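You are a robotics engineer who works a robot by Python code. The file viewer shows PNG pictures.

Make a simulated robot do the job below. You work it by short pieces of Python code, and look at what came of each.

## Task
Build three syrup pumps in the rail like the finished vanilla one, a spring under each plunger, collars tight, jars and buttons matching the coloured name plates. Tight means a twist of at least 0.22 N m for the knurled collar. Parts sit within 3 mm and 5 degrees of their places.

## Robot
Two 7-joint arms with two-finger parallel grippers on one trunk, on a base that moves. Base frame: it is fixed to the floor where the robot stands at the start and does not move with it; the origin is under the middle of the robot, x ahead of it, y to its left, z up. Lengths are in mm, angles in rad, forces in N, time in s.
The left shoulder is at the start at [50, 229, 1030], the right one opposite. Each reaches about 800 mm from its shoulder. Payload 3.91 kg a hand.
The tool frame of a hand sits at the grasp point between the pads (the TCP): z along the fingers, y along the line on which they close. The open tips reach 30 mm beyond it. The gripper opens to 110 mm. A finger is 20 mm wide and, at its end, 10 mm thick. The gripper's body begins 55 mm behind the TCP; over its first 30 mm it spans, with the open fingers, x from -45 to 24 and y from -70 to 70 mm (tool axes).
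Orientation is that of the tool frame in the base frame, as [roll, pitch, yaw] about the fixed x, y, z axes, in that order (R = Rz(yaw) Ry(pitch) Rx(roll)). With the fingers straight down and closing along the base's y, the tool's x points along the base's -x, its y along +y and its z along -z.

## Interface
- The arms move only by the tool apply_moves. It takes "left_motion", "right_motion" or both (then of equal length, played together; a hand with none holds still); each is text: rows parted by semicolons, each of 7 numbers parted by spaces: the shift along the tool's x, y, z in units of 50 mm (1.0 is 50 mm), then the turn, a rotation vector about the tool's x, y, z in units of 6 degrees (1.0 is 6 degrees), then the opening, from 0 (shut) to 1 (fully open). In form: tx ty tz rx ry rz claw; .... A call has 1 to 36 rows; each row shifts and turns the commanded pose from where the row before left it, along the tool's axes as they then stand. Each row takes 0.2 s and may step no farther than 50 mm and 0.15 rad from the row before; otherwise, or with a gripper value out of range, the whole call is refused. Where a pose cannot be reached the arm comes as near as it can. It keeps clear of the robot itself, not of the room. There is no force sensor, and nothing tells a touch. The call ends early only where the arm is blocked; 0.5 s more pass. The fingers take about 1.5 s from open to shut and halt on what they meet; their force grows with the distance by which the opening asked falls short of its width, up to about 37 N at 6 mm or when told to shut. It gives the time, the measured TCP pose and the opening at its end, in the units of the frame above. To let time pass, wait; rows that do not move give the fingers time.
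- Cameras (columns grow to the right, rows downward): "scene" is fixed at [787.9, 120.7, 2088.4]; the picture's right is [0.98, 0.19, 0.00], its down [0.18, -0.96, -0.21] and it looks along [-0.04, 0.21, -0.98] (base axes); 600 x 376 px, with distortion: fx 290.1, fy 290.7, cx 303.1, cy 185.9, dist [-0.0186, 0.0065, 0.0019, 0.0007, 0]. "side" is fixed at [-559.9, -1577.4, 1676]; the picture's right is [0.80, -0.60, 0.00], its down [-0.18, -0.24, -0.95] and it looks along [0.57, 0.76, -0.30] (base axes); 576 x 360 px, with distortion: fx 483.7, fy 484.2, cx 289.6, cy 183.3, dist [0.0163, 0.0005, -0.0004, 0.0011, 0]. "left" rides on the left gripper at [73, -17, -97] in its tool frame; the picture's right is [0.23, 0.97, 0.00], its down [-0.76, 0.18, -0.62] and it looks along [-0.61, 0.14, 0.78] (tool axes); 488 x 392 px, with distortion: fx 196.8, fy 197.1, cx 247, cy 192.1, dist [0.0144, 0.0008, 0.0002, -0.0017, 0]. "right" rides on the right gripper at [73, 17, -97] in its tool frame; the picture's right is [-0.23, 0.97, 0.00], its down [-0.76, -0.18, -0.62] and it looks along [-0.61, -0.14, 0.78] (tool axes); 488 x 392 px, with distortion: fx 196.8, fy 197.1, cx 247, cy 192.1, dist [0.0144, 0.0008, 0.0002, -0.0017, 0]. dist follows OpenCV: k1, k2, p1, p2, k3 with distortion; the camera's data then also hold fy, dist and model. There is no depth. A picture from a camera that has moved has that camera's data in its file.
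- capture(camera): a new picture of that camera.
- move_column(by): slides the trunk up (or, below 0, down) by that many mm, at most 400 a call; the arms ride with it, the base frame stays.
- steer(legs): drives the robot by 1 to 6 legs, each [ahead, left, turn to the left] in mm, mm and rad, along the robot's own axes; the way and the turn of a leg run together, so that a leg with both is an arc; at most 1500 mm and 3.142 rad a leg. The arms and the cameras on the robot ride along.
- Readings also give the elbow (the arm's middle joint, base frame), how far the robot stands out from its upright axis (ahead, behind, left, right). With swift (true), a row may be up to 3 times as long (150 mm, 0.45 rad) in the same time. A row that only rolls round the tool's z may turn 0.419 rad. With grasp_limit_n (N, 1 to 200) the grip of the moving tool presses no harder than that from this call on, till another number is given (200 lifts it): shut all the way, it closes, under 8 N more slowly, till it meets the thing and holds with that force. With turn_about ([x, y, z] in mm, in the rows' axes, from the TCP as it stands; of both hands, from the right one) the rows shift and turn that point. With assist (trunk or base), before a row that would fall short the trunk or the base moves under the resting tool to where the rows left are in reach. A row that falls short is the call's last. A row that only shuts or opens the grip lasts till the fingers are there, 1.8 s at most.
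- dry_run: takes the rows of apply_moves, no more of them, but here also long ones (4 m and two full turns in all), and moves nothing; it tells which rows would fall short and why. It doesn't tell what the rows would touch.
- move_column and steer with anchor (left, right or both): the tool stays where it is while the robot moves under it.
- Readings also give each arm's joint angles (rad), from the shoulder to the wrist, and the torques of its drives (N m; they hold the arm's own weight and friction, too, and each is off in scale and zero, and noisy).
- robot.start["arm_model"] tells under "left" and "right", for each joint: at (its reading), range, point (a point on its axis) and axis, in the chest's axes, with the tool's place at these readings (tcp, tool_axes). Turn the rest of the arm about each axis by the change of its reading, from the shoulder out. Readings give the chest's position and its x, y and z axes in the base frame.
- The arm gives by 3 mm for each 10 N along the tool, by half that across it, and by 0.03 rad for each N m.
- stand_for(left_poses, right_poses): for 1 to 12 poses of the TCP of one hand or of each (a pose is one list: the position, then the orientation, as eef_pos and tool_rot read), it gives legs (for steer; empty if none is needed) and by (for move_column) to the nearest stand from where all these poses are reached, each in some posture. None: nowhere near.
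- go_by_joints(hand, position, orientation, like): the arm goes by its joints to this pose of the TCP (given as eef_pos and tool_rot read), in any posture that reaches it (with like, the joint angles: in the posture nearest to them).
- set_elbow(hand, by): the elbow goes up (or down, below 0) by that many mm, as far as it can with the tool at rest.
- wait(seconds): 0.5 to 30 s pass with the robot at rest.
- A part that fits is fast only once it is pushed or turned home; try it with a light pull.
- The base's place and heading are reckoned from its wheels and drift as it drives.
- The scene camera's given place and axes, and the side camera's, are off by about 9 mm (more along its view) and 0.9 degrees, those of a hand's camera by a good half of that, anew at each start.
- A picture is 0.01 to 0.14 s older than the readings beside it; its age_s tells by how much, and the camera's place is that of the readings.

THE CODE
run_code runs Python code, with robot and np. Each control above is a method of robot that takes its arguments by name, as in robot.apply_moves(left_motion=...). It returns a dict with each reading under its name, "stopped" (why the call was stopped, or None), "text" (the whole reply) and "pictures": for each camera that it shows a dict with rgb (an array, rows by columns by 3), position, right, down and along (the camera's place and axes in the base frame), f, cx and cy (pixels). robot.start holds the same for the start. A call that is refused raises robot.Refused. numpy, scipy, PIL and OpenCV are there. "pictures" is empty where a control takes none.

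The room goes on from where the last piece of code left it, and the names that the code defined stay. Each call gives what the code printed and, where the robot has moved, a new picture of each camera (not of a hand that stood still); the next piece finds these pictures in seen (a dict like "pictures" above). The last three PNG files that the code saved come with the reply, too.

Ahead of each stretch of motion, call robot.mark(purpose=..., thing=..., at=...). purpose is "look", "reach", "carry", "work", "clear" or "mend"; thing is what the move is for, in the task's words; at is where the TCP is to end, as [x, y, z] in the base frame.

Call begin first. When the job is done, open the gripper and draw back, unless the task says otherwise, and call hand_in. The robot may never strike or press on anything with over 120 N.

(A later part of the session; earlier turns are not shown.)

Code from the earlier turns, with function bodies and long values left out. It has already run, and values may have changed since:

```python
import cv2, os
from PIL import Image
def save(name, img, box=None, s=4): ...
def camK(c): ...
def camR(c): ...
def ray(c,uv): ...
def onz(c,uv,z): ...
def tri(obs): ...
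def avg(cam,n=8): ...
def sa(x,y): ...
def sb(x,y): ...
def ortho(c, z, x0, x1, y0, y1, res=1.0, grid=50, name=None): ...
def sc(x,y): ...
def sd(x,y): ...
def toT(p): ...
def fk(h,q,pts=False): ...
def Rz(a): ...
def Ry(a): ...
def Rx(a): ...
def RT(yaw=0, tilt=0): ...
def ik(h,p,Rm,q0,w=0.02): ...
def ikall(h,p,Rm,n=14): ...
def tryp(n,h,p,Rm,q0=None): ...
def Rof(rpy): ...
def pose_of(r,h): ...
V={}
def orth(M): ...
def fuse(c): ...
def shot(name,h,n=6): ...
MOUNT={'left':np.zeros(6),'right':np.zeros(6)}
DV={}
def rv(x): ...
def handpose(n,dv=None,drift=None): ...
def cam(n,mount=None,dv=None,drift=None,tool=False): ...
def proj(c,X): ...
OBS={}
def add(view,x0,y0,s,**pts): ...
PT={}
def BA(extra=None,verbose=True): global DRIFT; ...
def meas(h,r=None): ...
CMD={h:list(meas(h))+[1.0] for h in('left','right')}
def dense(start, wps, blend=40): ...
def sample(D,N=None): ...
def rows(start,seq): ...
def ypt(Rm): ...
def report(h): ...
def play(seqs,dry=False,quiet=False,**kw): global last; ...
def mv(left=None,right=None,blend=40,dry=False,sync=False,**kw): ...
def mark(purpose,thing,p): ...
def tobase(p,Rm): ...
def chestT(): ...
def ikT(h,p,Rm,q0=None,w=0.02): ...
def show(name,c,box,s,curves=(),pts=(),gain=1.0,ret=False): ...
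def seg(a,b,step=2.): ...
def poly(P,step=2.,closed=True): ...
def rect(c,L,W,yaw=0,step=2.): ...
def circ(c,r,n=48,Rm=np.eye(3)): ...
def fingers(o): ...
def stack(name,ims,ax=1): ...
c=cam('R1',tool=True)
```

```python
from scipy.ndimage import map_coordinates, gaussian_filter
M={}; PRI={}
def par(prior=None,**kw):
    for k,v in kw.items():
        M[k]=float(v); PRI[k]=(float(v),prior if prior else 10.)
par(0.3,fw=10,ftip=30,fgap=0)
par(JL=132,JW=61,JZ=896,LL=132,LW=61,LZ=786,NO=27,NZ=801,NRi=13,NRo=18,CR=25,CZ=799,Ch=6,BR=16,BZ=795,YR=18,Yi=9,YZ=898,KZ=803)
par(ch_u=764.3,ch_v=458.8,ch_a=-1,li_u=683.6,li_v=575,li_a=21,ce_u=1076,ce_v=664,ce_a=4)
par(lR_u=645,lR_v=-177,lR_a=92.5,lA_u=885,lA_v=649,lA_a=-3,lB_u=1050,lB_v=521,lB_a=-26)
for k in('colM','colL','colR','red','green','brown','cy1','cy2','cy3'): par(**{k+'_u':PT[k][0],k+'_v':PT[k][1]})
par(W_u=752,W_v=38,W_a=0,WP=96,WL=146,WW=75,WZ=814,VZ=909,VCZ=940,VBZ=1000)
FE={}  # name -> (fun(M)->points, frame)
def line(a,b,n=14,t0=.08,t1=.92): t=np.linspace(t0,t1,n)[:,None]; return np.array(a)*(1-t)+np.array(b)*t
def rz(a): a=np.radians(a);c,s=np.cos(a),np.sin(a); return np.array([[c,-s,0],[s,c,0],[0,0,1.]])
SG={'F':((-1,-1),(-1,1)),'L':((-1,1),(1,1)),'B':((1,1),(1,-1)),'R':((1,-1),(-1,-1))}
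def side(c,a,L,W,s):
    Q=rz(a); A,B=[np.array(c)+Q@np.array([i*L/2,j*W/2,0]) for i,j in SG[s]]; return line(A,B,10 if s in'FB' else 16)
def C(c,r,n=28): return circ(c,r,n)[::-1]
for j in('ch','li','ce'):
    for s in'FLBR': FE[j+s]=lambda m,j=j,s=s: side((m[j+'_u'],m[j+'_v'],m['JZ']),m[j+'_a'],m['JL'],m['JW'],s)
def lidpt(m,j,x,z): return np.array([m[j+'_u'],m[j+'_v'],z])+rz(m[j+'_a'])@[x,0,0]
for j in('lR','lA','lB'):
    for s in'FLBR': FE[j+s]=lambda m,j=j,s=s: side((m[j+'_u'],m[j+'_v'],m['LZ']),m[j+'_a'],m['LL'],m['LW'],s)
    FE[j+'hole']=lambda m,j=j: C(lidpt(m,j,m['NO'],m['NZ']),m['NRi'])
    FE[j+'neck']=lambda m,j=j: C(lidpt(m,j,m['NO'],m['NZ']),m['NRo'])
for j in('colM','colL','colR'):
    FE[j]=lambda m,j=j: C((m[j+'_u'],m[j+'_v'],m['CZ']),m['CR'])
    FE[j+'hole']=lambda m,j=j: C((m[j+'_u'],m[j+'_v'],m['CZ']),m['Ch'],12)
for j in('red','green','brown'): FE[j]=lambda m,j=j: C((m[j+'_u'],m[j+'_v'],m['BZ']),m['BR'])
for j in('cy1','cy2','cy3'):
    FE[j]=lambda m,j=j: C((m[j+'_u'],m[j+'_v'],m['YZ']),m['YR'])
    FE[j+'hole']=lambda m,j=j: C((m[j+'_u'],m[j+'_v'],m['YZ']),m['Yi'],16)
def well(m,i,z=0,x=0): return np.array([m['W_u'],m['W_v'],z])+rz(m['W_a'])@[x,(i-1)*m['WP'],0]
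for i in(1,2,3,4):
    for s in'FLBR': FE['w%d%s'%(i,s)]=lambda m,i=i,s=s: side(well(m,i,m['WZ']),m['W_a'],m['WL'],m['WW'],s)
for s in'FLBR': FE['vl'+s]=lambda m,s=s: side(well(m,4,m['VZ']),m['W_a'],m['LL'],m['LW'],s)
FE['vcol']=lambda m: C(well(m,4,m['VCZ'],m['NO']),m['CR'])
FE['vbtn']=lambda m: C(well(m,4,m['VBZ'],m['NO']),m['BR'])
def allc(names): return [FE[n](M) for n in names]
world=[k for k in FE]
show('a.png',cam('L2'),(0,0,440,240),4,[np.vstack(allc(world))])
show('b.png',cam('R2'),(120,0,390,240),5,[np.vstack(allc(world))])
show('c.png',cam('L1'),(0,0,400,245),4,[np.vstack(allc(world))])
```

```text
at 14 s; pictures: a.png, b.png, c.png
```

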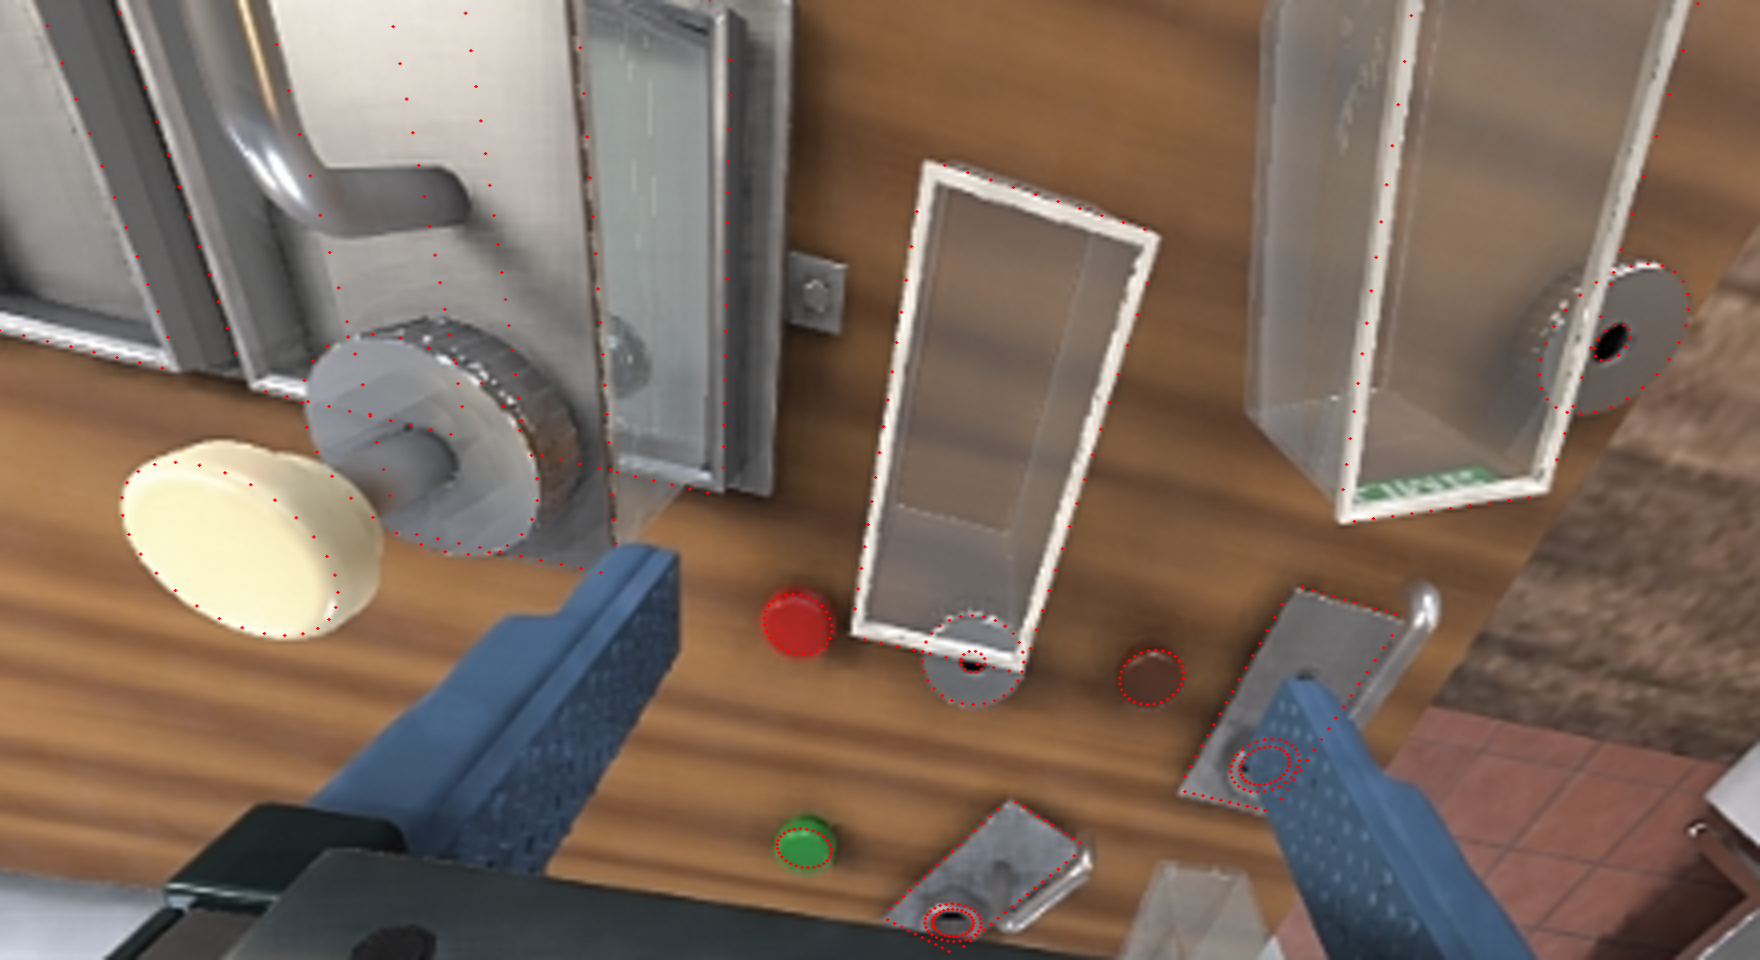

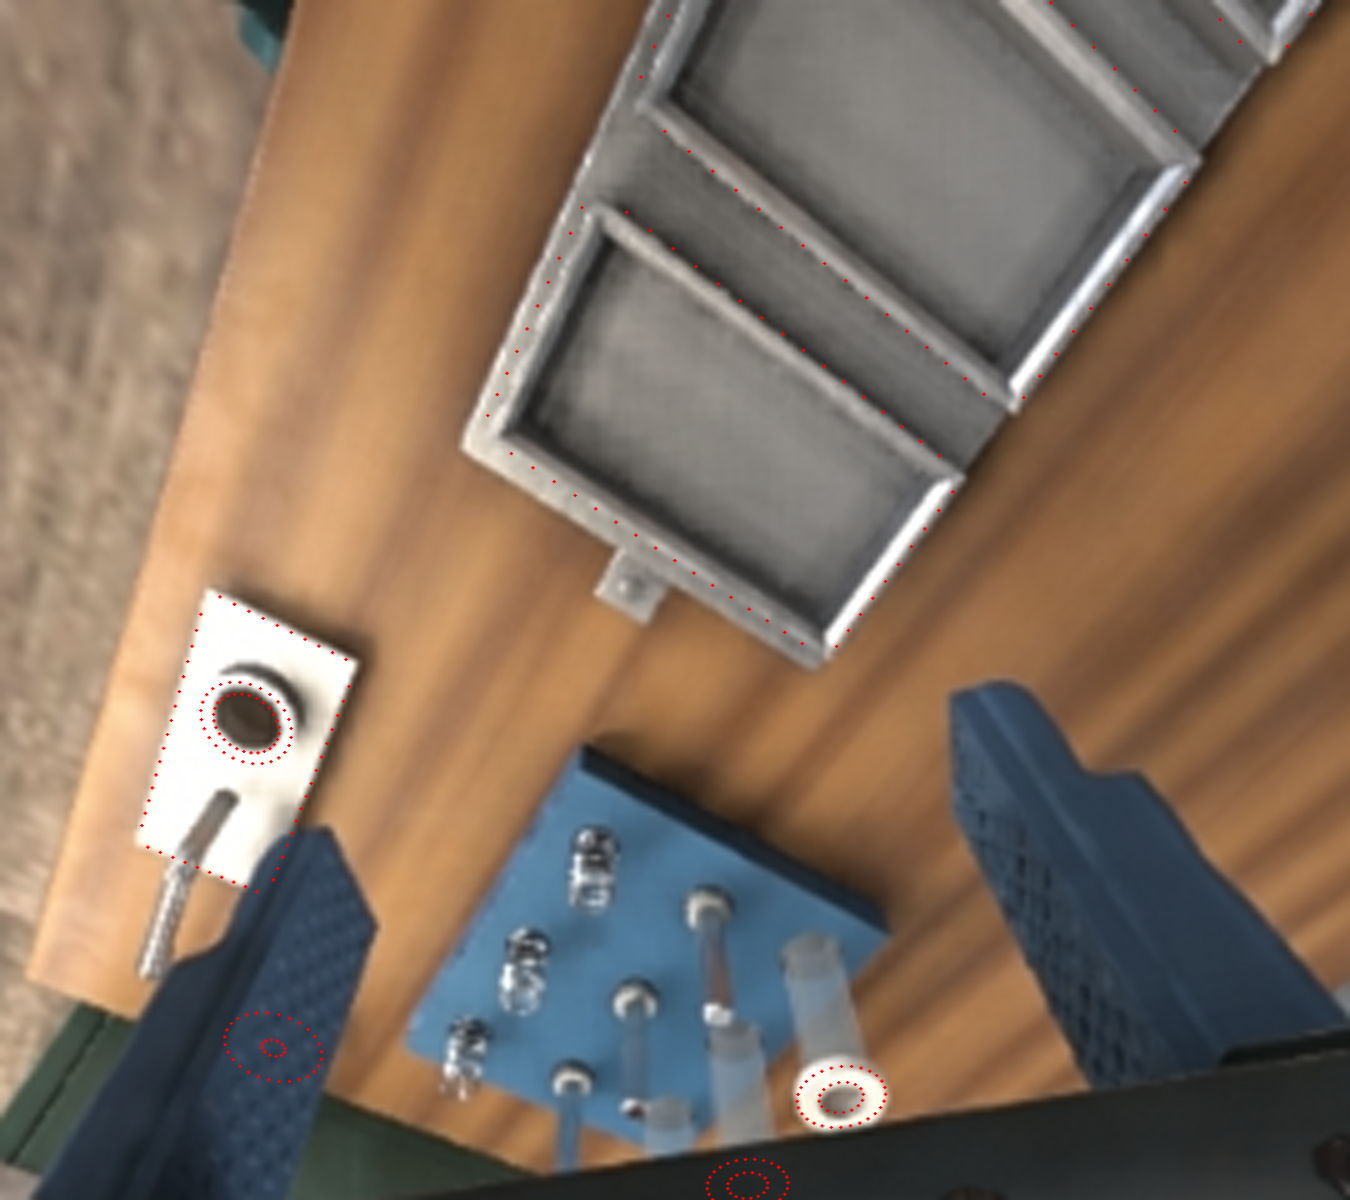

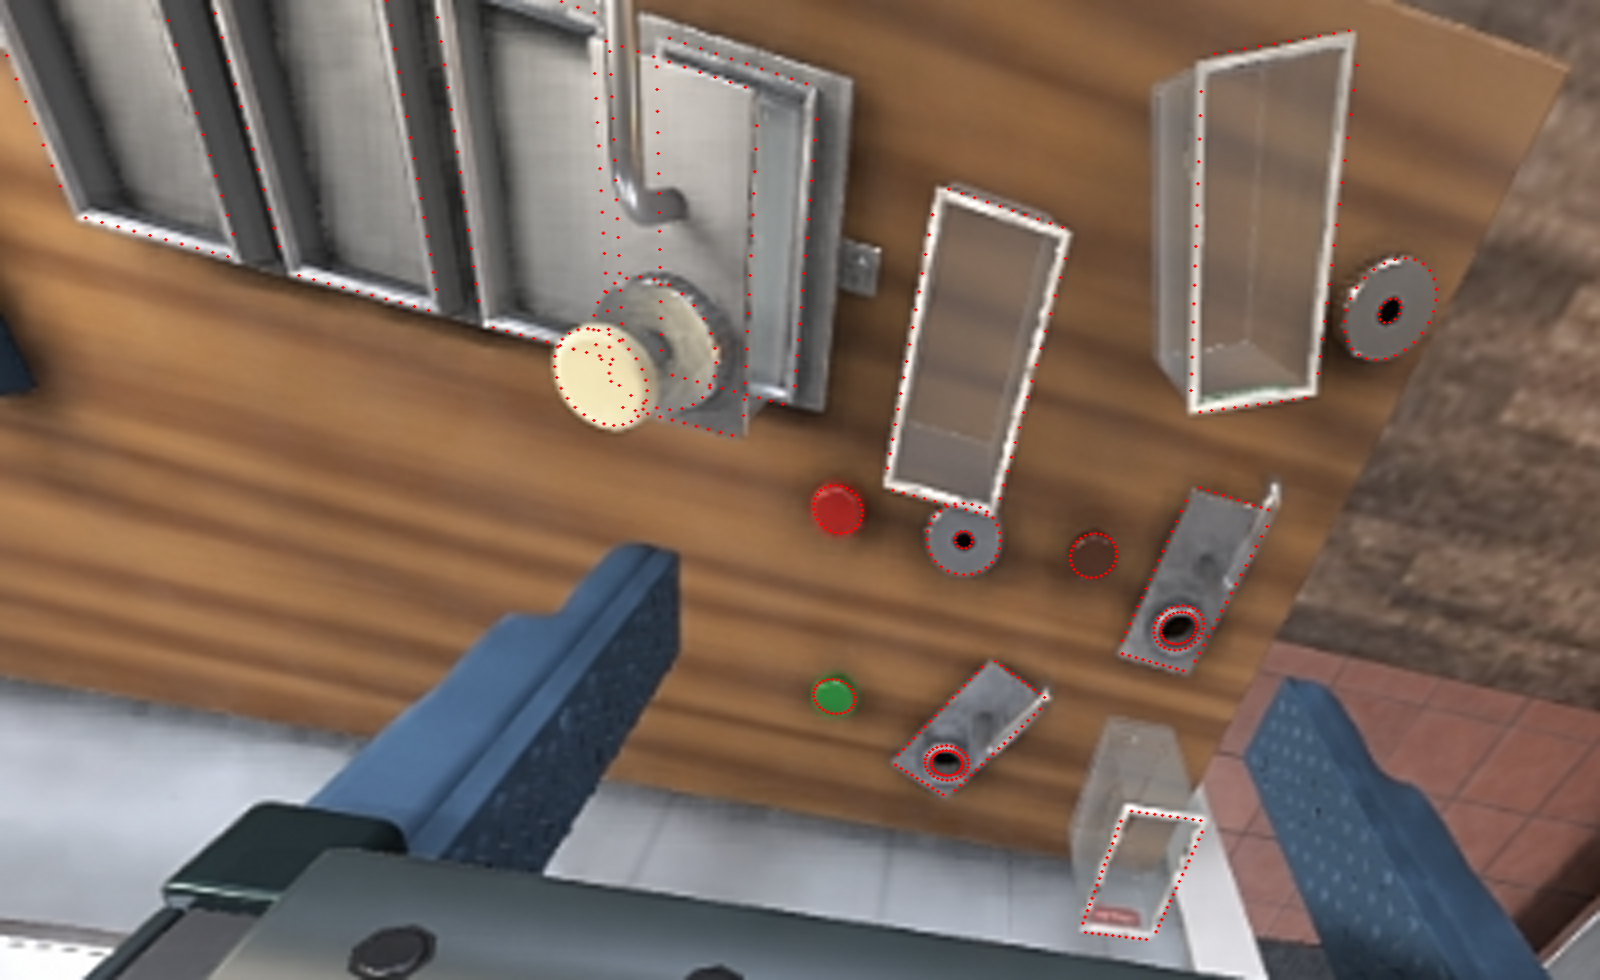

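```python
TOOLF=set()
for s,nm in((-1,'m'),(1,'p')):
    FE['f'+nm+'far']=lambda m,o,s=s: line((-m['fw'],s*(o/2+m['fgap']),m['ftip']),(-m['fw'],s*(o/2+m['fgap']),-12),14)
    FE['f'+nm+'tip']=lambda m,o,s=s: line((-m['fw'],s*(o/2+m['fgap']),m['ftip']),(m['fw'],s*(o/2+m['fgap']),m['ftip']),6,.15,.85)
    FE['f'+nm+'end']=lambda m,o,s=s: line((m['fw'],s*(o/2+m['fgap']+.7),m['ftip']),(m['fw'],s*(o/2+m['fgap']+4),m['ftip']),3,0,1)
    TOOLF|={'f'+nm+'far','f'+nm+'tip','f'+nm+'end'}
def fpts(f,m,v): return FE[f](m,V[v]['open']) if f in TOOLF else FE[f](m)
def occl(v,fing=True):
    c=V[v]; mk=np.zeros(c['rgb'].shape[:2],np.uint8)
    if c['hand'] is None: return mk
    ct=cam(v,tool=True); o=c['open']/2
    if fing:
      for s in(-1,1):
        for (z0,z1,t) in((5,30,10),(-50,8,19)):
            B=np.array([(x,s*y,z) for x in(-10,10) for y in(o,o+t) for z in(z0,z1)],float)
            cv2.fillConvexPoly(mk,cv2.convexHull(proj(ct,B).round().astype(np.int32)),1)
    pl=[(0,260),(35,210),(80,200),(390,245),(488,300),(488,392),(0,392)] if c['hand']=='left' else [(0,330),(85,262),(400,203),(445,205),(488,280),(488,392),(0,392)]
    cv2.fillPoly(mk,[np.array(pl,np.int32)],1)
    return cv2.dilate(mk,np.ones((7,7),np.uint8))
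USE={}; ED={}
def use(v,feats,pol=0,sel=None,sig=0.3,idx=None):
    for f in feats.split(): USE[(v,f)]=(pol,sel,sig,idx)
def findedges(v,f,rng_=2.0):
    pol,sel,sig,idx=USE[(v,f)]; tool=f in TOOLF; c=cam(v,tool=tool); X=fpts(f,M,v)
    closed=np.linalg.norm(X[0]-X[-1])<1.5*np.linalg.norm(X[0]-X[1]) and len(X)>5
    T=(np.roll(X,-1,0)-np.roll(X,1,0)) if closed else np.gradient(X,axis=0); T/=np.linalg.norm(T,axis=1)[:,None]
    up=np.array([0,0,-1.]) if tool else np.array([0,0,1.])
    out=np.cross(up,T); uv=proj(c,X); t=proj(c,X+T*.2)-uv; t/=np.linalg.norm(t,axis=1)[:,None]
    n=np.c_[t[:,1],-t[:,0]]; sg=np.sign(np.sum(n*(proj(c,X+out*.2)-uv),1)); sg[sg==0]=1; n*=sg[:,None]
    H,W=c['rgb'].shape[:2]
    ok=(uv[:,0]>4)&(uv[:,0]<W-5)&(uv[:,1]>4)&(uv[:,1]<H-5)&((X-c['position'])@c['along']>20)
    if f not in('fmfar','fpfar','fmtip','fptip','fmend','fpend') or 1:
        mk=occl(v,not(f[0]=='f' and tool)); iu=np.clip(uv.round().astype(int),0,[W-1,H-1]); ok&=mk[iu[:,1],iu[:,0]]==0
    face=np.sum(out*(X-c['position']),1)/np.linalg.norm(X-c['position'],axis=1)
    if sel=='far': ok&=face>-0.03
    if sel=='near': ok&=face<0.03
    if idx is not None: k=np.zeros(len(X),bool); k[idx]=True; ok&=k
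    d=np.arange(-rng_-.5,rng_+.51,.125); res=[]
    if 'flt' not in V[v]: V[v]['flt']=[V[v]['rgb'][...,k].astype(float) for k in range(3)]; V[v]['flt']=[gaussian_filter(a,.5) for a in V[v]['flt']]
    I=np.where(ok)[0]
    if len(I)==0: ED.pop((v,f),None); return
    G=uv[I,None,None,:]+d[None,:,None,None]*n[I,None,None,:]+np.array([-.7,0,.7])[None,None,:,None]*t[I,None,None,:]
    pr=np.stack([cv2.remap(a.astype(np.float32),G[...,0].reshape(len(I),-1).astype(np.float32),G[...,1].reshape(len(I),-1).astype(np.float32),cv2.INTER_CUBIC).reshape(len(I),len(d),3).mean(2) for a in V[v]['flt']],-1)
    g=(pr[:,8:]-pr[:,:-8]); dd=d[4:-4]
    sc_=np.linalg.norm(g,axis=2)/1.73 if pol==0 else -pol*g.mean(2)
    for a,i in enumerate(I):
        s=sc_[a]; k=np.argmax(s*np.exp(-.5*(dd/(rng_*1.2))**2))
        while 0<k<len(dd)-1 and max(s[k-1],s[k+1])>s[k]: k+=1 if s[k+1]>s[k-1] else -1
        if k==0 or k==len(dd)-1 or s[k]<6: continue
        w=np.clip(s-.7*s[k],0,None)*(np.abs(dd-dd[k])<.8); e=np.sum(w*dd)/np.sum(w)
        res.append((i,*(uv[i]+e*n[i]),*n[i]))
    if len(res)>=2: r=np.array(res); ED[(v,f)]=(r[:,0].astype(int),r[:,1:3],r[:,3:5],sig*np.sqrt(max(1,len(r)/4)))
    else: ED.pop((v,f),None)
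class Spy(dict):
    def __getitem__(s,k): s.seen.add(k); return dict.__getitem__(s,k)
def fit(keys=None,free=None,mounts=True,poses=True,iters=2,rng_=2.0,quiet=False):
    keys=list(USE) if keys is None else keys
    for it in range(iters):
        for k in keys: findedges(*k,rng_ if it==0 else min(rng_,1.5))
        ks=[k for k in keys if k in ED]; dep={}
        for k in ks: sp=Spy(M); sp.seen=set(); fpts(k[1],sp,k[0]); dep[k]=sp.seen
        names=sorted(set().union(*dep.values())); names=[n for n in names if free is None or n in free]
        views=sorted({v for v,f in ks}) if poses else []
        x=np.r_[[M[n] for n in names],MOUNT['left'],MOUNT['right'],np.concatenate([DV.get(v,np.zeros(6)) for v in views]) if views else []]
        nn=len(names); x0=np.r_[[PRI[n][0] for n in names],np.zeros(12+6*len(views))]
        sd0=np.r_[[PRI[n][1] for n in names],np.tile([3,3,3,6,6,6],2),np.concatenate([[20,20,20,25,25,25] if V[v]['hand'] is None else [.4,.4,.4,1,1,1] for v in views]) if views else []].astype(float)
        if not mounts: x0[nn:nn+12]=x[nn:nn+12]; sd0[nn:nn+12]=1e-4
        for gn in range(5):
            A=np.diag(1/sd0**2); b=(x0-x)/sd0**2; cams={}
            for k in ks:
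                v,f=k; I,e,n,sig=ED[k]; tool=f in TOOLF; h=V[v]['hand']
                if (v,tool) not in cams:
                    L=[]
                    if h and mounts:
                        for j in range(6):
                            mm={a:b_.copy() for a,b_ in MOUNT.items()}; mm[h][j]+=.01; L.append((nn+(0 if h=='left' else 6)+j,cam(v,mm,tool=tool)))
                    if v in views and not tool:
                        for j in range(6):
                            d=DV.get(v,np.zeros(6)).copy(); d[j]+=.01; L.append((nn+12+6*views.index(v)+j,cam(v,None,d)))
                    cams[(v,tool)]=(cam(v,tool=tool),L)
                c,L=cams[(v,tool)]; X=fpts(f,M,v)[I]
                rf=lambda c,X: np.sum((proj(c,X)-e)*n,1)
                r=rf(c,X); cols=[];J=[]
                for j,c2 in L: cols.append(j); J.append((rf(c2,X)-r)/.01)
                for nm in dep[k]:
                    if nm in names:
                        m2=dict(M); m2[nm]+=.01; cols.append(names.index(nm)); J.append((rf(c,fpts(f,m2,v)[I])-r)/.01)
                if not cols: continue
                J=np.array(J).T; w=1/sig**2/(1+(r/(1.0 if gn<2 else .5))**2)
                A[np.ix_(cols,cols)]+=J.T@(J*w[:,None]); b[cols]-=J.T@(w*r)
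            x=x+np.linalg.solve(A,b)
            for i,nm in enumerate(names): M[nm]=float(x[i])
            MOUNT['left']=x[nn:nn+6].copy();MOUNT['right']=x[nn+6:nn+12].copy()
            for i,v in enumerate(views): DV[v]=x[nn+12+6*i:nn+18+6*i].copy()
    sd=np.sqrt(np.diag(np.linalg.inv(A)))
    print(' '.join('%s=%.2f(%.1f)'%(n,M[n],sd[i]) for i,n in enumerate(names)))
    if mounts: print('mount',MOUNT,sd[nn:nn+12])
    o=[]
    for k in ks:
        v,f=k; I,e,n,sig=ED[k]; r=np.sum((proj(cam(v,tool=f in TOOLF),fpts(f,M,v)[I])-e)*n,1)
        if not quiet or abs(np.median(r))>.4: o.append('%s:%s %d %.2f/%.2f'%(v,f,len(I),np.median(r),np.median(np.abs(r-np.median(r)))))
    print(' | '.join(o))
FING='fmfar fpfar fmtip fptip fmend fpend'
for v in('L1','L2','R1','R2','R3'): use(v,FING,sig=.5)
for v in('L1','L2'):
    use(v,'chF chL chB chR liF liL liB liR',1); use(v,'lAF lAR lAB lAL lBF lBR lBB lBL',0,sig=.5); use(v,'colL colM',0,'far'); use(v,'red green',0,'far',.5); use(v,'brown',0,'far',.6)
    use(v,'colLhole',-1); use(v,'w1B w2B w3B',1,sig=.5); use(v,'vcol',0,'far',.5); use(v,'vbtn',1,'far',.5)
use('L1','ceF ceL ceB ceR',1); use('L1','colMhole',-1); use('L1','lAneck lBneck',1,'far',.6); use('L1','vlF vlL vlB',0,sig=.5); use('L2','vlB',0,idx=[0,1,2]); use('L1','w1R w2R w3R w1L w2L',0,sig=.6)
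use('R1','chL chB chR ceF ceR ceB',1); use('R1','lAF lAR lAB lBF lBR lBL',0,sig=.5); use('R1','colM colR',0,'far'); use('R1','colMhole colRhole',-1); use('R1','red brown',0,'far',.5);use('R1','vbtn',1,'far',.5);use('R1','vcol',0,'far',.5);use('R1','vlB vlL',0,sig=.5)
use('R1','cy1 cy2 cy3',1,'far'); use('R1','cy1hole cy2hole cy3hole',-1); use('R1','w1B w2B w3B',1,sig=.5)
for v in('R1','R2','R3'): use(v,'lRF lRL lRB lRR',1); use(v,'lRhole',-1)
use('R2','cy1',1,'far'); use('R2','cy1hole',-1); use('R2','w1B w2B w3B',1,sig=.5); use('R2','w1L w2R w2L w3R',1,sig=.5); use('R3','colR',0,'far'); use('R3','colRhole',-1,sig=.5)
use('S','chF chL chB chR liF liL liB liR ceF lRF lRL lRB lRR cy1 cy2 cy3',1,sig=.5); use('S','lRhole colRhole colMhole cy1hole cy2hole cy3hole',-1,sig=.5); use('S','red green colR colM lAL lAB lAR lBR lBF',0,sig=.5)
fit(iters=3)
```

```text
BR=16.63(0.2) BZ=796.78(1.5) CR=25.33(0.2) CZ=800.05(1.2) Ch=5.94(0.1) JL=132.02(0.3) JW=61.82(0.2) JZ=895.72(0.9) LL=133.46(0.3) LW=60.72(0.2) LZ=786.66(1.1) NO=28.33(0.3) NRi=13.73(0.2) NRo=19.92(1.0) NZ=800.97(1.3) VBZ=1001.48(0.9) VCZ=940.57(1.0) VZ=912.97(1.2) WL=141.72(1.2) WP=96.19(0.2) WW=74.04(0.4) WZ=815.95(1.3) W_a=0.32(0.1) W_u=752.76(0.7) W_v=37.21(0.6) YR=18.14(0.3) YZ=899.04(1.3) Yi=9.19(0.2) brown_u=877.34(1.0) brown_v=570.60(1.1) ce_a=1.84(0.5) ce_u=1072.80(1.1) ce_v=660.57(0.8) ch_a=-1.05(0.2) ch_u=764.03(0.5) ch_v=458.80(0.4) colL_u=695.81(0.7) colL_v=688.67(1.0) colM_u=885.65(0.7) colM_v=481.04(0.6) colR_u=713.05(0.6) colR_v=-324.00(1.2) cy1_u=915.04(0.7) cy1_v=-123.46(0.9) cy2_u=915.41(0.7) cy2_v=-188.61(1.1) cy3_u=916.11(0.7) cy3_v=-253.68(1.2) fgap=0.45(0.2) ftip=30.04(0.3) fw=9.72(0.1) green_u=1035.54(1.5) green_v=409.90(0.9) lA_a=-3.32(0.5) lA_u=886.89(0.8) lA_v=650.35(0.9) lB_a=-26.32(0.6) lB_u=1050.97(1.1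) lB_v=520.25(0.8) lR_a=92.29(0.2) lR_u=644.50(0.4) lR_v=-176.27(0.7) li_a=21.62(0.2) li_u=684.06(0.5) li_v=575.92(0.6) red_u=887.34(0.9) red_v=394.34(0.7)
mount {'left': array([-0.05,  1.01, -1.39,  1.43, 11.42,  7.99]), 'right': array([-0.34, -0.22, -1.51, -0.42,  2.17,  2.28])} [0.36 0.28 0.56 1.44 1.59 1.24 0.4  0.22 0.61 1.08 1.43 1.17]
L1:fmfar 14 -0.01/0.10 | L1:fpfar 14 0.02/0.03 | L1:fmtip 6 -0.06/0.05 | L1:fptip 6 0.09/0.04 | L1:fmend 3 0.15/0.12 | L1:fpend 3 -0.12/0.07 | L2:fmfar 14 0.01/0.12 | L2:fpfar 13 0.03/0.09 | L2:fmtip 6 0.04/0.08 | L2:fptip 6 -0.03/0.05 | L2:fmend 3 0.02/0.20 | L2:fpend 2 0.19/0.12 | R1:fmfar 14 -0.11/0.07 | R1:fpfar 13 0.19/0.05 | R1:fmtip 6 0.33/0.03 | R1:fptip 6 -0.31/0.04 | R1:fmend 3 0.03/0.24 | R1:fpend 3 -0.15/0.01 | R2:fmfar 14 0.14/0.07 | R2:fpfar 14 -0.17/0.07 | R2:fmtip 6 -0.07/0.03 | R2:fptip 6 0.11/0.04 | R2:fmend 3 -0.07/0.01 | R2:fpend 3 0.26/0.05 | R3:fmfar 14 0.28/0.04 | R3:fpfar 14 -0.25/0.15 | R3:fmtip 6 -0.05/0.08 | R3:fptip 5 0.18/0.04 | R3:fmend 3 -0.14/0.15 | R3:fpend 3 0.18/0.03 | L1:chF 10 -0.02/0.05 | L1:chL 16 0.10/0.08 | L1:chB 10 0.07/0.05 | L1:chR 16 0.11/0.07 | L1:liF 10 0.11/0.09 | L1:liL 16 0.10/0.11 | L1:liB 10 0.07/0.06 | L1:liR 16 -0.19/0.05 | L1:lAF 8 -0.02/0.30 | L1:lAR 16 0.09/0.07 | L1:lAB 10 -0.08/0.03 | L1:lAL 16 -0.00/0.09 | L1:lBF 9 0.11/0.14 | L1:lBR 16 -0.17/0.13 | L1:lBB 10 -0.02/0.07 | L1:lBL 16 -0.03/0.27 | L1:colL 16 -0.08/0.13 | L1:colM 16 0.06/0.04 | L1:red 15 -0.02/0.11 | L1:green 14 -0.00/0.07 | L1:brown 11 -0.11/0.13 | L1:colLhole 12 -0.08/0.12 | L1:w1B 10 0.07/0.08 | L1:w2B 10 -0.03/0.04 | L1:w3B 7 0.05/0.05 | L1:vcol 9 0.30/0.11 | L1:vbtn 15 0.12/0.09 | L2:chF 10 -0.01/0.07 | L2:chL 16 0.24/0.03 | L2:chB 10 -0.10/0.08 | L2:chR 16 0.18/0.07 | L2:liL 13 -0.07/0.07 | L2:liB 10 0.08/0.08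 | L2:liR 13 0.11/0.27 | L2:lAF 10 -0.09/0.10 | L2:lAR 16 0.02/0.09 | L2:lAB 7 -0.14/0.04 | L2:lBF 9 0.05/0.05 | L2:lBR 10 -0.07/0.09 | L2:colL 12 -0.09/0.22 | L2:colM 16 -0.03/0.09 | L2:red 15 -0.06/0.15 | L2:green 3 -0.07/0.09 | L2:brown 13 0.15/0.10 | L2:colLhole 12 0.16/0.46 | L2:w2B 7 -0.45/0.31 | L2:w3B 6 0.15/0.29 | L2:vcol 14 -0.06/0.30 | L2:vbtn 15 -0.10/0.23 | L1:ceF 10 -0.21/0.12 | L1:ceL 8 -0.45/0.34 | L1:ceR 12 -0.11/0.18 | L1:colMhole 12 0.03/0.06 | L1:lAneck 13 0.02/0.21 | L1:lBneck 9 -0.11/0.50 | L1:vlF 10 -0.01/0.11 | L1:vlL 16 -0.29/0.72 | L1:vlB 8 0.15/0.21 | L1:w1R 3 0.03/0.00 | L1:w2R 12 -0.04/0.03 | L1:w3R 15 -0.03/0.04 | L1:w1L 11 0.04/0.08 | L1:w2L 14 0.01/0.09 | R1:chL 8 -0.25/0.04 | R1:chB 10 0.06/0.07 | R1:chR 10 -0.73/0.18 | R1:ceF 2 -0.18/0.02 | R1:ceR 15 -0.15/0.17 | R1:ceB 10 -0.42/0.05 | R1:lAF 4 0.05/0.12 | R1:lAR 16 -0.09/0.12 | R1:lAB 10 0.12/0.06 | R1:lBF 10 -0.10/0.04 | R1:lBR 8 -0.13/0.07 | R1:lBL 10 -0.14/0.07 | R1:colM 15 -0.06/0.10 | R1:colR 9 -0.04/0.27 | R1:colMhole 12 0.18/0.11 | R1:colRhole 12 -0.21/0.08 | R1:red 15 -0.06/0.08 | R1:brown 13 -0.06/0.17 | R1:vbtn 16 -0.01/0.19 | R1:vcol 9 0.04/0.10 | R1:vlB 10 -0.12/0.08 | R1:vlL 6 -0.02/0.21 | R1:cy1 15 -0.02/0.04 | R1:cy2 15 -0.04/0.04 | R1:cy3 15 0.02/0.06 | R1:cy1hole 16 0.01/0.05 | R1:cy2hole 16 -0.05/0.06 | R1:cy3hole 16 0.02/0.06 | R1:w1B 10 -0.11/0.05 | R1:w2B 10 -0.05/0.10 | R1:w3B 10 -0.39/0.43 | R1:lRF 8 -0.06/0.09 | R1:lRL 8 0.06/0.03 | R1:lRB 8 -0.02/0.03 | R1:lRR 16 0.08/0.07 | R1:lRhole 28 0.08/0.09 | R2:lRF 7 0.03/0.11 | R2:lRL 16 -0.11/0.04 | R2:lRB 10 -0.09/0.04 | R2:lRR 10 0.03/0.03 | R2:lRhole 28 0.12/0.09 | R3:lRF 9 0.11/0.15 | R3:lRL 16 -0.06/0.09 | R3:lRB 10 0.06/0.03 | R3:lRR 16 -0.02/0.03 | R3:lRhole 28 -0.24/0.15 | R2:cy1hole 8 0.06/0.04 | R2:w1B 10 0.04/0.04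 | R2:w2B 10 0.72/0.16 | R2:w1L 16 -0.05/0.11 | R2:w2R 16 0.03/0.08 | R2:w2L 6 0.03/0.04 | R3:colR 2 -0.09/0.11 | R3:colRhole 12 -0.11/0.33 | S:chF 10 -0.40/0.10 | S:chL 16 -0.30/0.13 | S:chB 10 -0.10/0.13 | S:chR 16 -0.41/0.09 | S:liF 10 -0.32/0.08 | S:liL 16 -0.18/0.08 | S:liB 10 -0.22/0.05 | S:liR 16 -0.60/0.03 | S:ceF 10 0.08/0.11 | S:lRF 10 0.14/0.11 | S:lRL 16 -0.08/0.06 | S:lRB 10 -0.02/0.02 | S:lRR 16 0.15/0.07 | S:cy1 28 -0.06/0.08 | S:cy2 28 -0.00/0.07 | S:cy3 28 -0.01/0.09 | S:lRhole 28 0.18/0.11 | S:colRhole 12 -0.01/0.06 | S:colMhole 12 0.13/0.16 | S:cy1hole 16 -0.03/0.07 | S:cy2hole 16 -0.09/0.04 | S:cy3hole 16 -0.00/0.11 | S:red 28 0.16/0.10 | S:green 28 0.07/0.16 | S:colR 28 0.15/0.12 | S:colM 28 -0.02/0.12 | S:lAL 14 -0.01/0.08 | S:lAB 10 -0.12/0.08 | S:lAR 16 -0.13/0.22 | S:lBR 16 0.08/0.13 | S:lBF 10 0.00/0.11
at 14 s; pictures: none, as the robot has not moved
```

```python
def grip(h,o_mm,**kw):
    return play({h:[(CMD[h][0],CMD[h][1],o_mm/110.)]},**kw)
g=np.array([M['ch_u'],M['ch_v'],890])
mark('reach','chocolate jar',g)
mv(left=[(g+[0,0,50],RT(M['ch_a']-.2),80),(g,None,80,30)])
shot('L3','left')
grip('left',0,grasp_limit_n=25)
shot('L4','left')
show('a.png',cam('L3'),(60,0,440,280),4,allc(['chF','chL','chB','chR']))
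show('b.png',cam('L4'),(60,0,440,280),4,allc(['chF','chL','chB','chR']))
```

```text
t 15.3 6 rows
left at [763.  457.8 889.8] yaw/tilt/roll [-1.03 -0.11  0.15] err [-1.  -1.  -0.2] [3. 2. 4.] open 80.0 q [1.379, 1.082, -1.682, 2.091, 1.351, -1.377, 1.002] tq [9.49, 1.39, 6.11, 1.78, 0.1, -0.06, 0.08] elbow [ 595.  696. 1140.]
t 16.7 1 rows
left at [764.1 458.6 889.9] yaw/tilt/roll [-1.03 -0.11  0.15] err [ 0.1 -0.2 -0.1] [3. 2. 4.] open 59.8 q [1.381, 1.082, -1.681, 2.093, 1.351, -1.379, 1.0] tq [9.19, 1.59, 5.63, 1.27, 0.15, 0.06, -0.03] elbow [ 597.  697. 1141.]
at 17 s; pictures: scene, left, side, a.png, b.png
```

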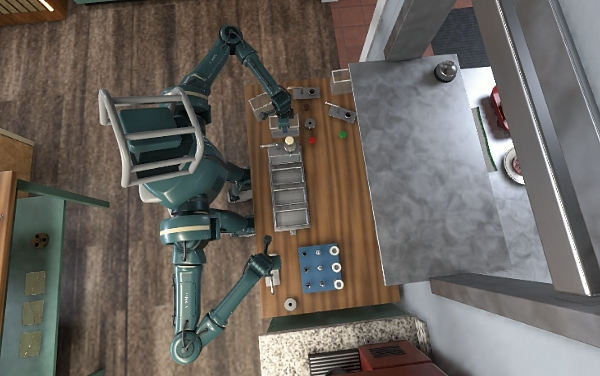

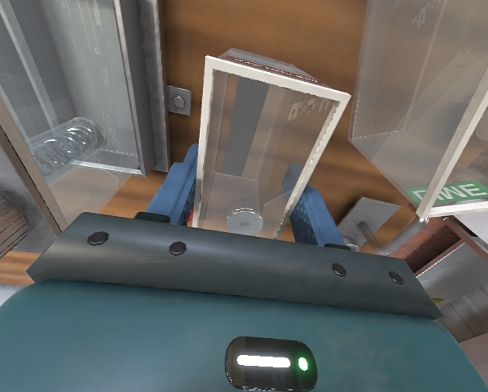

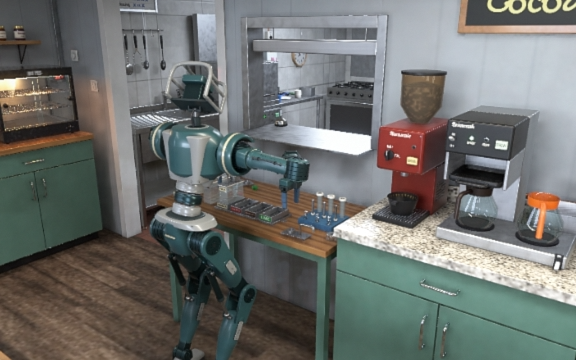

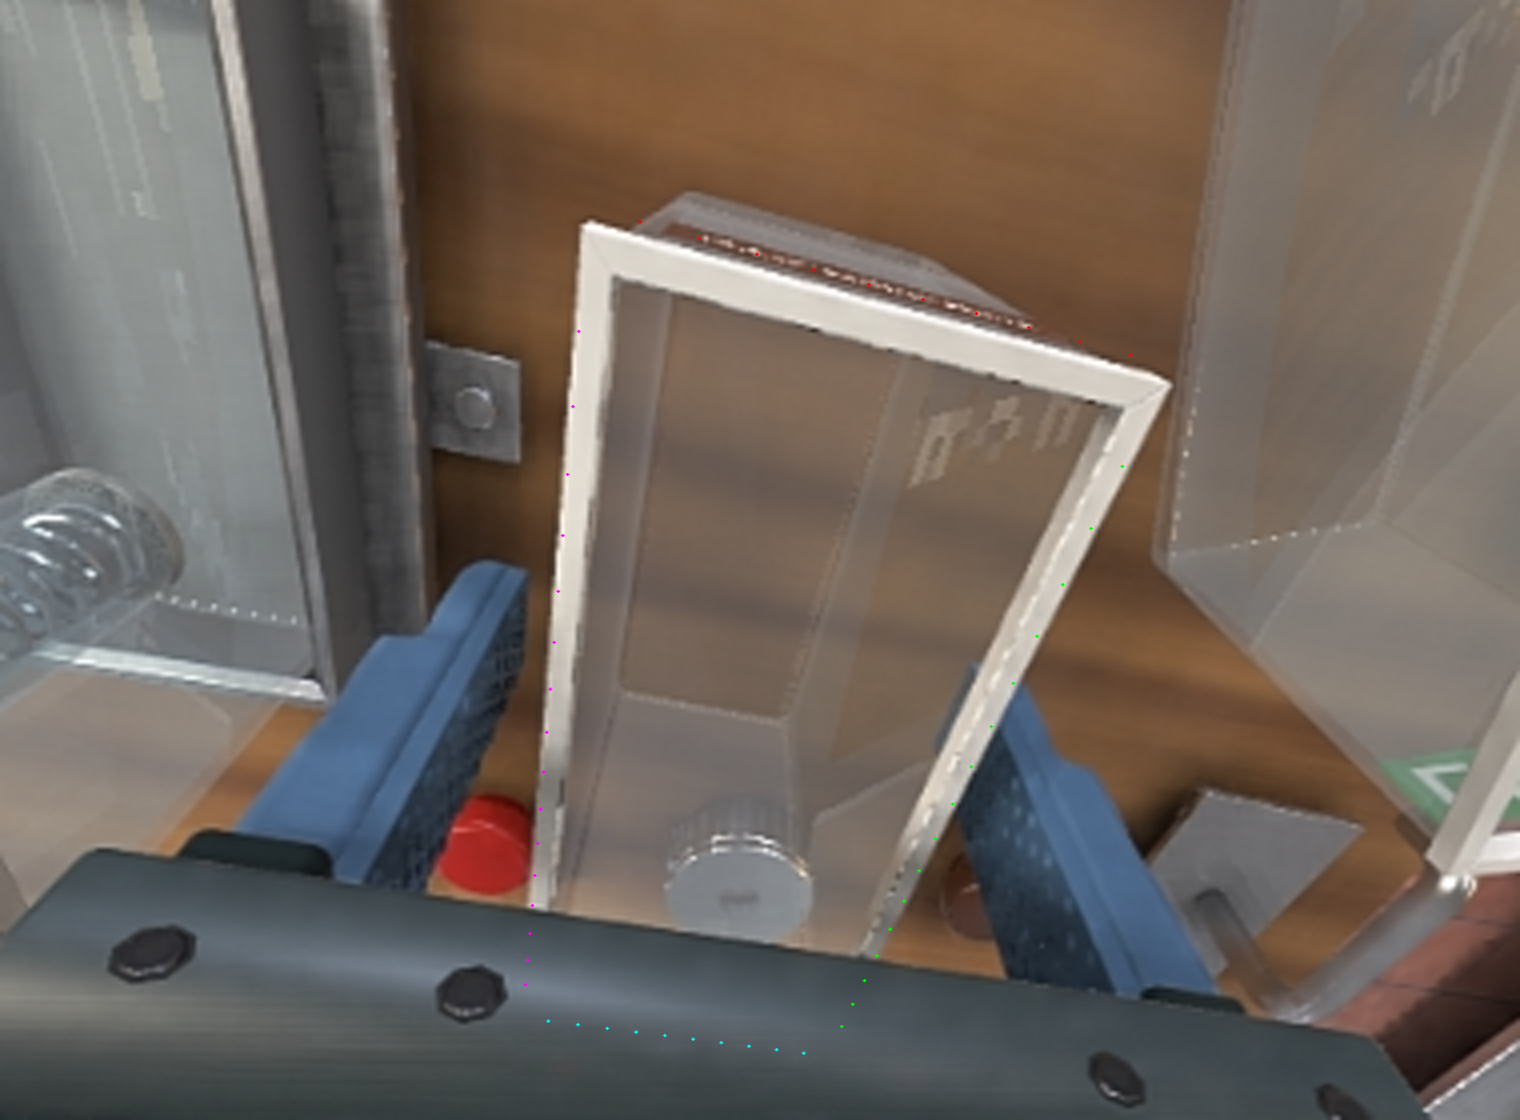

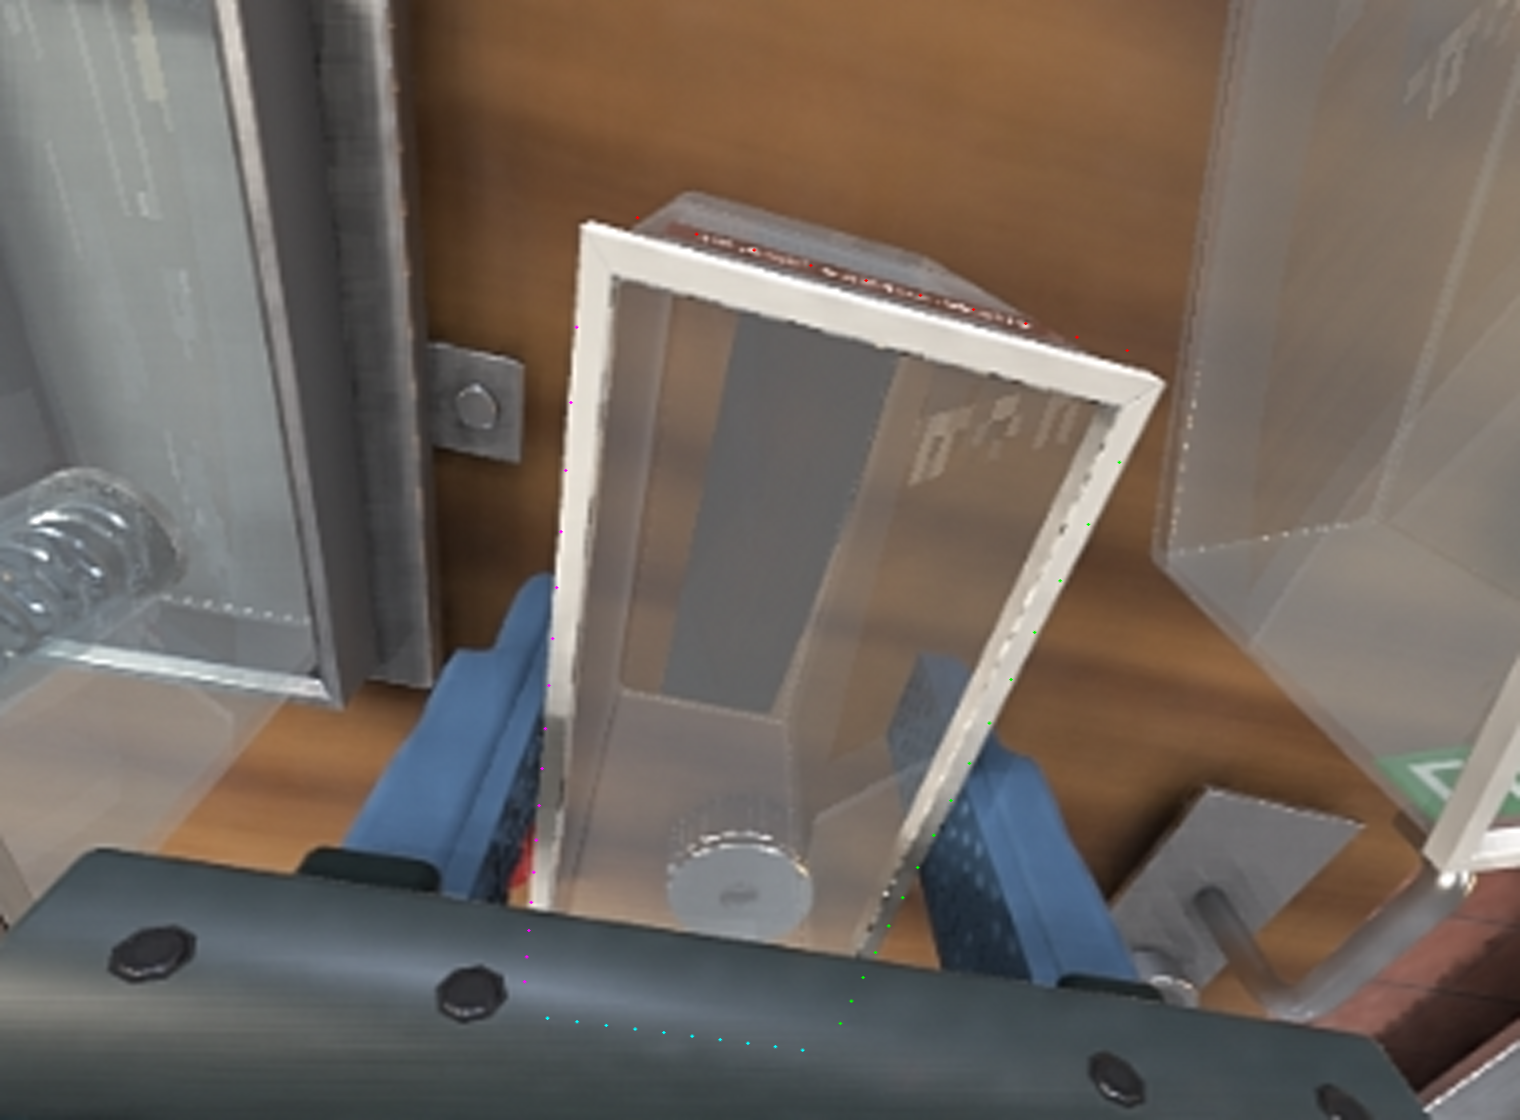

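```python
use('L3','chF chL chR',1,sig=.5); use('L3','fmfar fmtip fmend',sig=.5); use('L3','liB',1,sig=.7); use('L3','lAF',0,sig=.5)
fit([k for k in USE if k[0]=='L3'],free=['ch_u','ch_v','ch_a'],mounts=False,poses=False,rng_=5)
fit(quiet=True)
hp,hR=handpose('L3'); print('jar in hand',hR.T@(np.array([M['ch_u'],M['ch_v'],M['JZ']])-hp))
w=well(M,2); print(w)
mark('carry','chocolate jar',[w[0],w[1],975])
mv(left=[((764,455,1130),None,None),((760,330,1150),None),((w[0],w[1]+10,1130),RT(M['W_a']-.2)),((w[0],w[1],975),None)],blend=90)
shot('L5','left')
show('a.png',cam('L5'),(0,0,488,280),3.5,allc(['w%d%s'%(i,s) for i in(1,2,3) for s in 'FLBR']))
```

```text
ch_a=-1.06(0.2) ch_u=765.09(0.1) ch_v=458.27(0.2)
L3:chF 10 -0.01/0.11 | L3:chL 2 -1.33/0.02 | L3:chR 11 -0.06/0.13 | L3:fmfar 14 0.28/0.09 | L3:fmtip 6 -0.19/0.08 | L3:fmend 3 0.17/0.16 | L3:liB 5 -1.10/0.12
BR=16.64(0.2) BZ=798.04(1.4) CR=25.29(0.2) CZ=801.29(1.1) Ch=5.92(0.1) JL=131.77(0.3) JW=61.91(0.2) JZ=896.82(0.8) LL=133.13(0.3) LW=60.57(0.2) LZ=788.17(1.0) NO=28.24(0.3) NRi=13.70(0.1) NRo=19.94(1.0) NZ=802.35(1.2) VBZ=1002.22(0.8) VCZ=941.42(0.9) VZ=914.22(1.1) WL=142.06(1.1) WP=96.13(0.2) WW=74.00(0.4) WZ=816.89(1.2) W_a=0.28(0.1) W_u=752.68(0.7) W_v=37.35(0.5) YR=18.13(0.3) YZ=900.40(1.2) Yi=9.20(0.2) brown_u=877.47(0.9) brown_v=570.16(1.0) ce_a=1.94(0.5) ce_u=1072.50(0.9) ce_v=660.24(0.7) ch_a=-1.11(0.1) ch_u=764.17(0.4) ch_v=458.59(0.3) colL_u=696.23(0.6) colL_v=687.92(0.8) colM_u=885.76(0.6) colM_v=480.76(0.5) colR_u=712.99(0.6) colR_v=-323.26(1.1) cy1_u=914.67(0.7) cy1_v=-123.01(0.9) cy2_u=915.04(0.7) cy2_v=-188.10(1.0) cy3_u=915.71(0.7) cy3_v=-253.11(1.2) fgap=0.63(0.2) ftip=30.06(0.3) fw=9.73(0.1) green_u=1035.59(1.4) green_v=409.67(0.8) lA_a=-3.38(0.5) lA_u=887.14(0.7) lA_v=649.66(0.7) lB_a=-26.28(0.6)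 lB_u=1050.79(0.9) lB_v=519.87(0.7) lR_a=92.26(0.2) lR_u=644.64(0.4) lR_v=-175.56(0.6) li_a=21.64(0.2) li_u=684.34(0.4) li_v=575.34(0.4) red_u=887.43(0.8) red_v=394.18(0.6)
mount {'left': array([ 0.32,  1.  , -1.65,  1.63, 10.05,  7.99]), 'right': array([ 0.07, -0.12, -2.01, -0.41,  1.31,  2.6 ])} [0.32 0.25 0.55 1.26 1.37 1.15 0.37 0.21 0.57 1.05 1.35 1.09]
L2:w2B 7 -0.56/0.25 | L1:ceL 8 -0.40/0.35 | R1:chR 10 -0.67/0.22 | R1:ceB 10 -0.59/0.05 | R2:w2B 10 0.80/0.16 | S:chF 10 -0.41/0.10 | S:chR 16 -0.40/0.08 | S:liR 16 -0.55/0.03 | L3:liB 5 0.97/0.07
jar in hand [-1.03  0.68 -7.46]
[752.21 133.48   0.  ]
t 20.8 18 rows
left at [752.1 134.9 974.4] yaw/tilt/roll [0.06 0.06 0.03] err [-0.1  1.4 -0.6] [ 1. -1. -0.] open 59.8 q [1.667, 0.052, -1.702, 1.705, 1.646, -1.433, 1.625] tq [13.04, 0.95, 7.01, 0.25, 0.12, -0.13, 0.06] elbow [ 748.  434. 1202.]
at 21 s; pictures: scene, left, side, a.png
```

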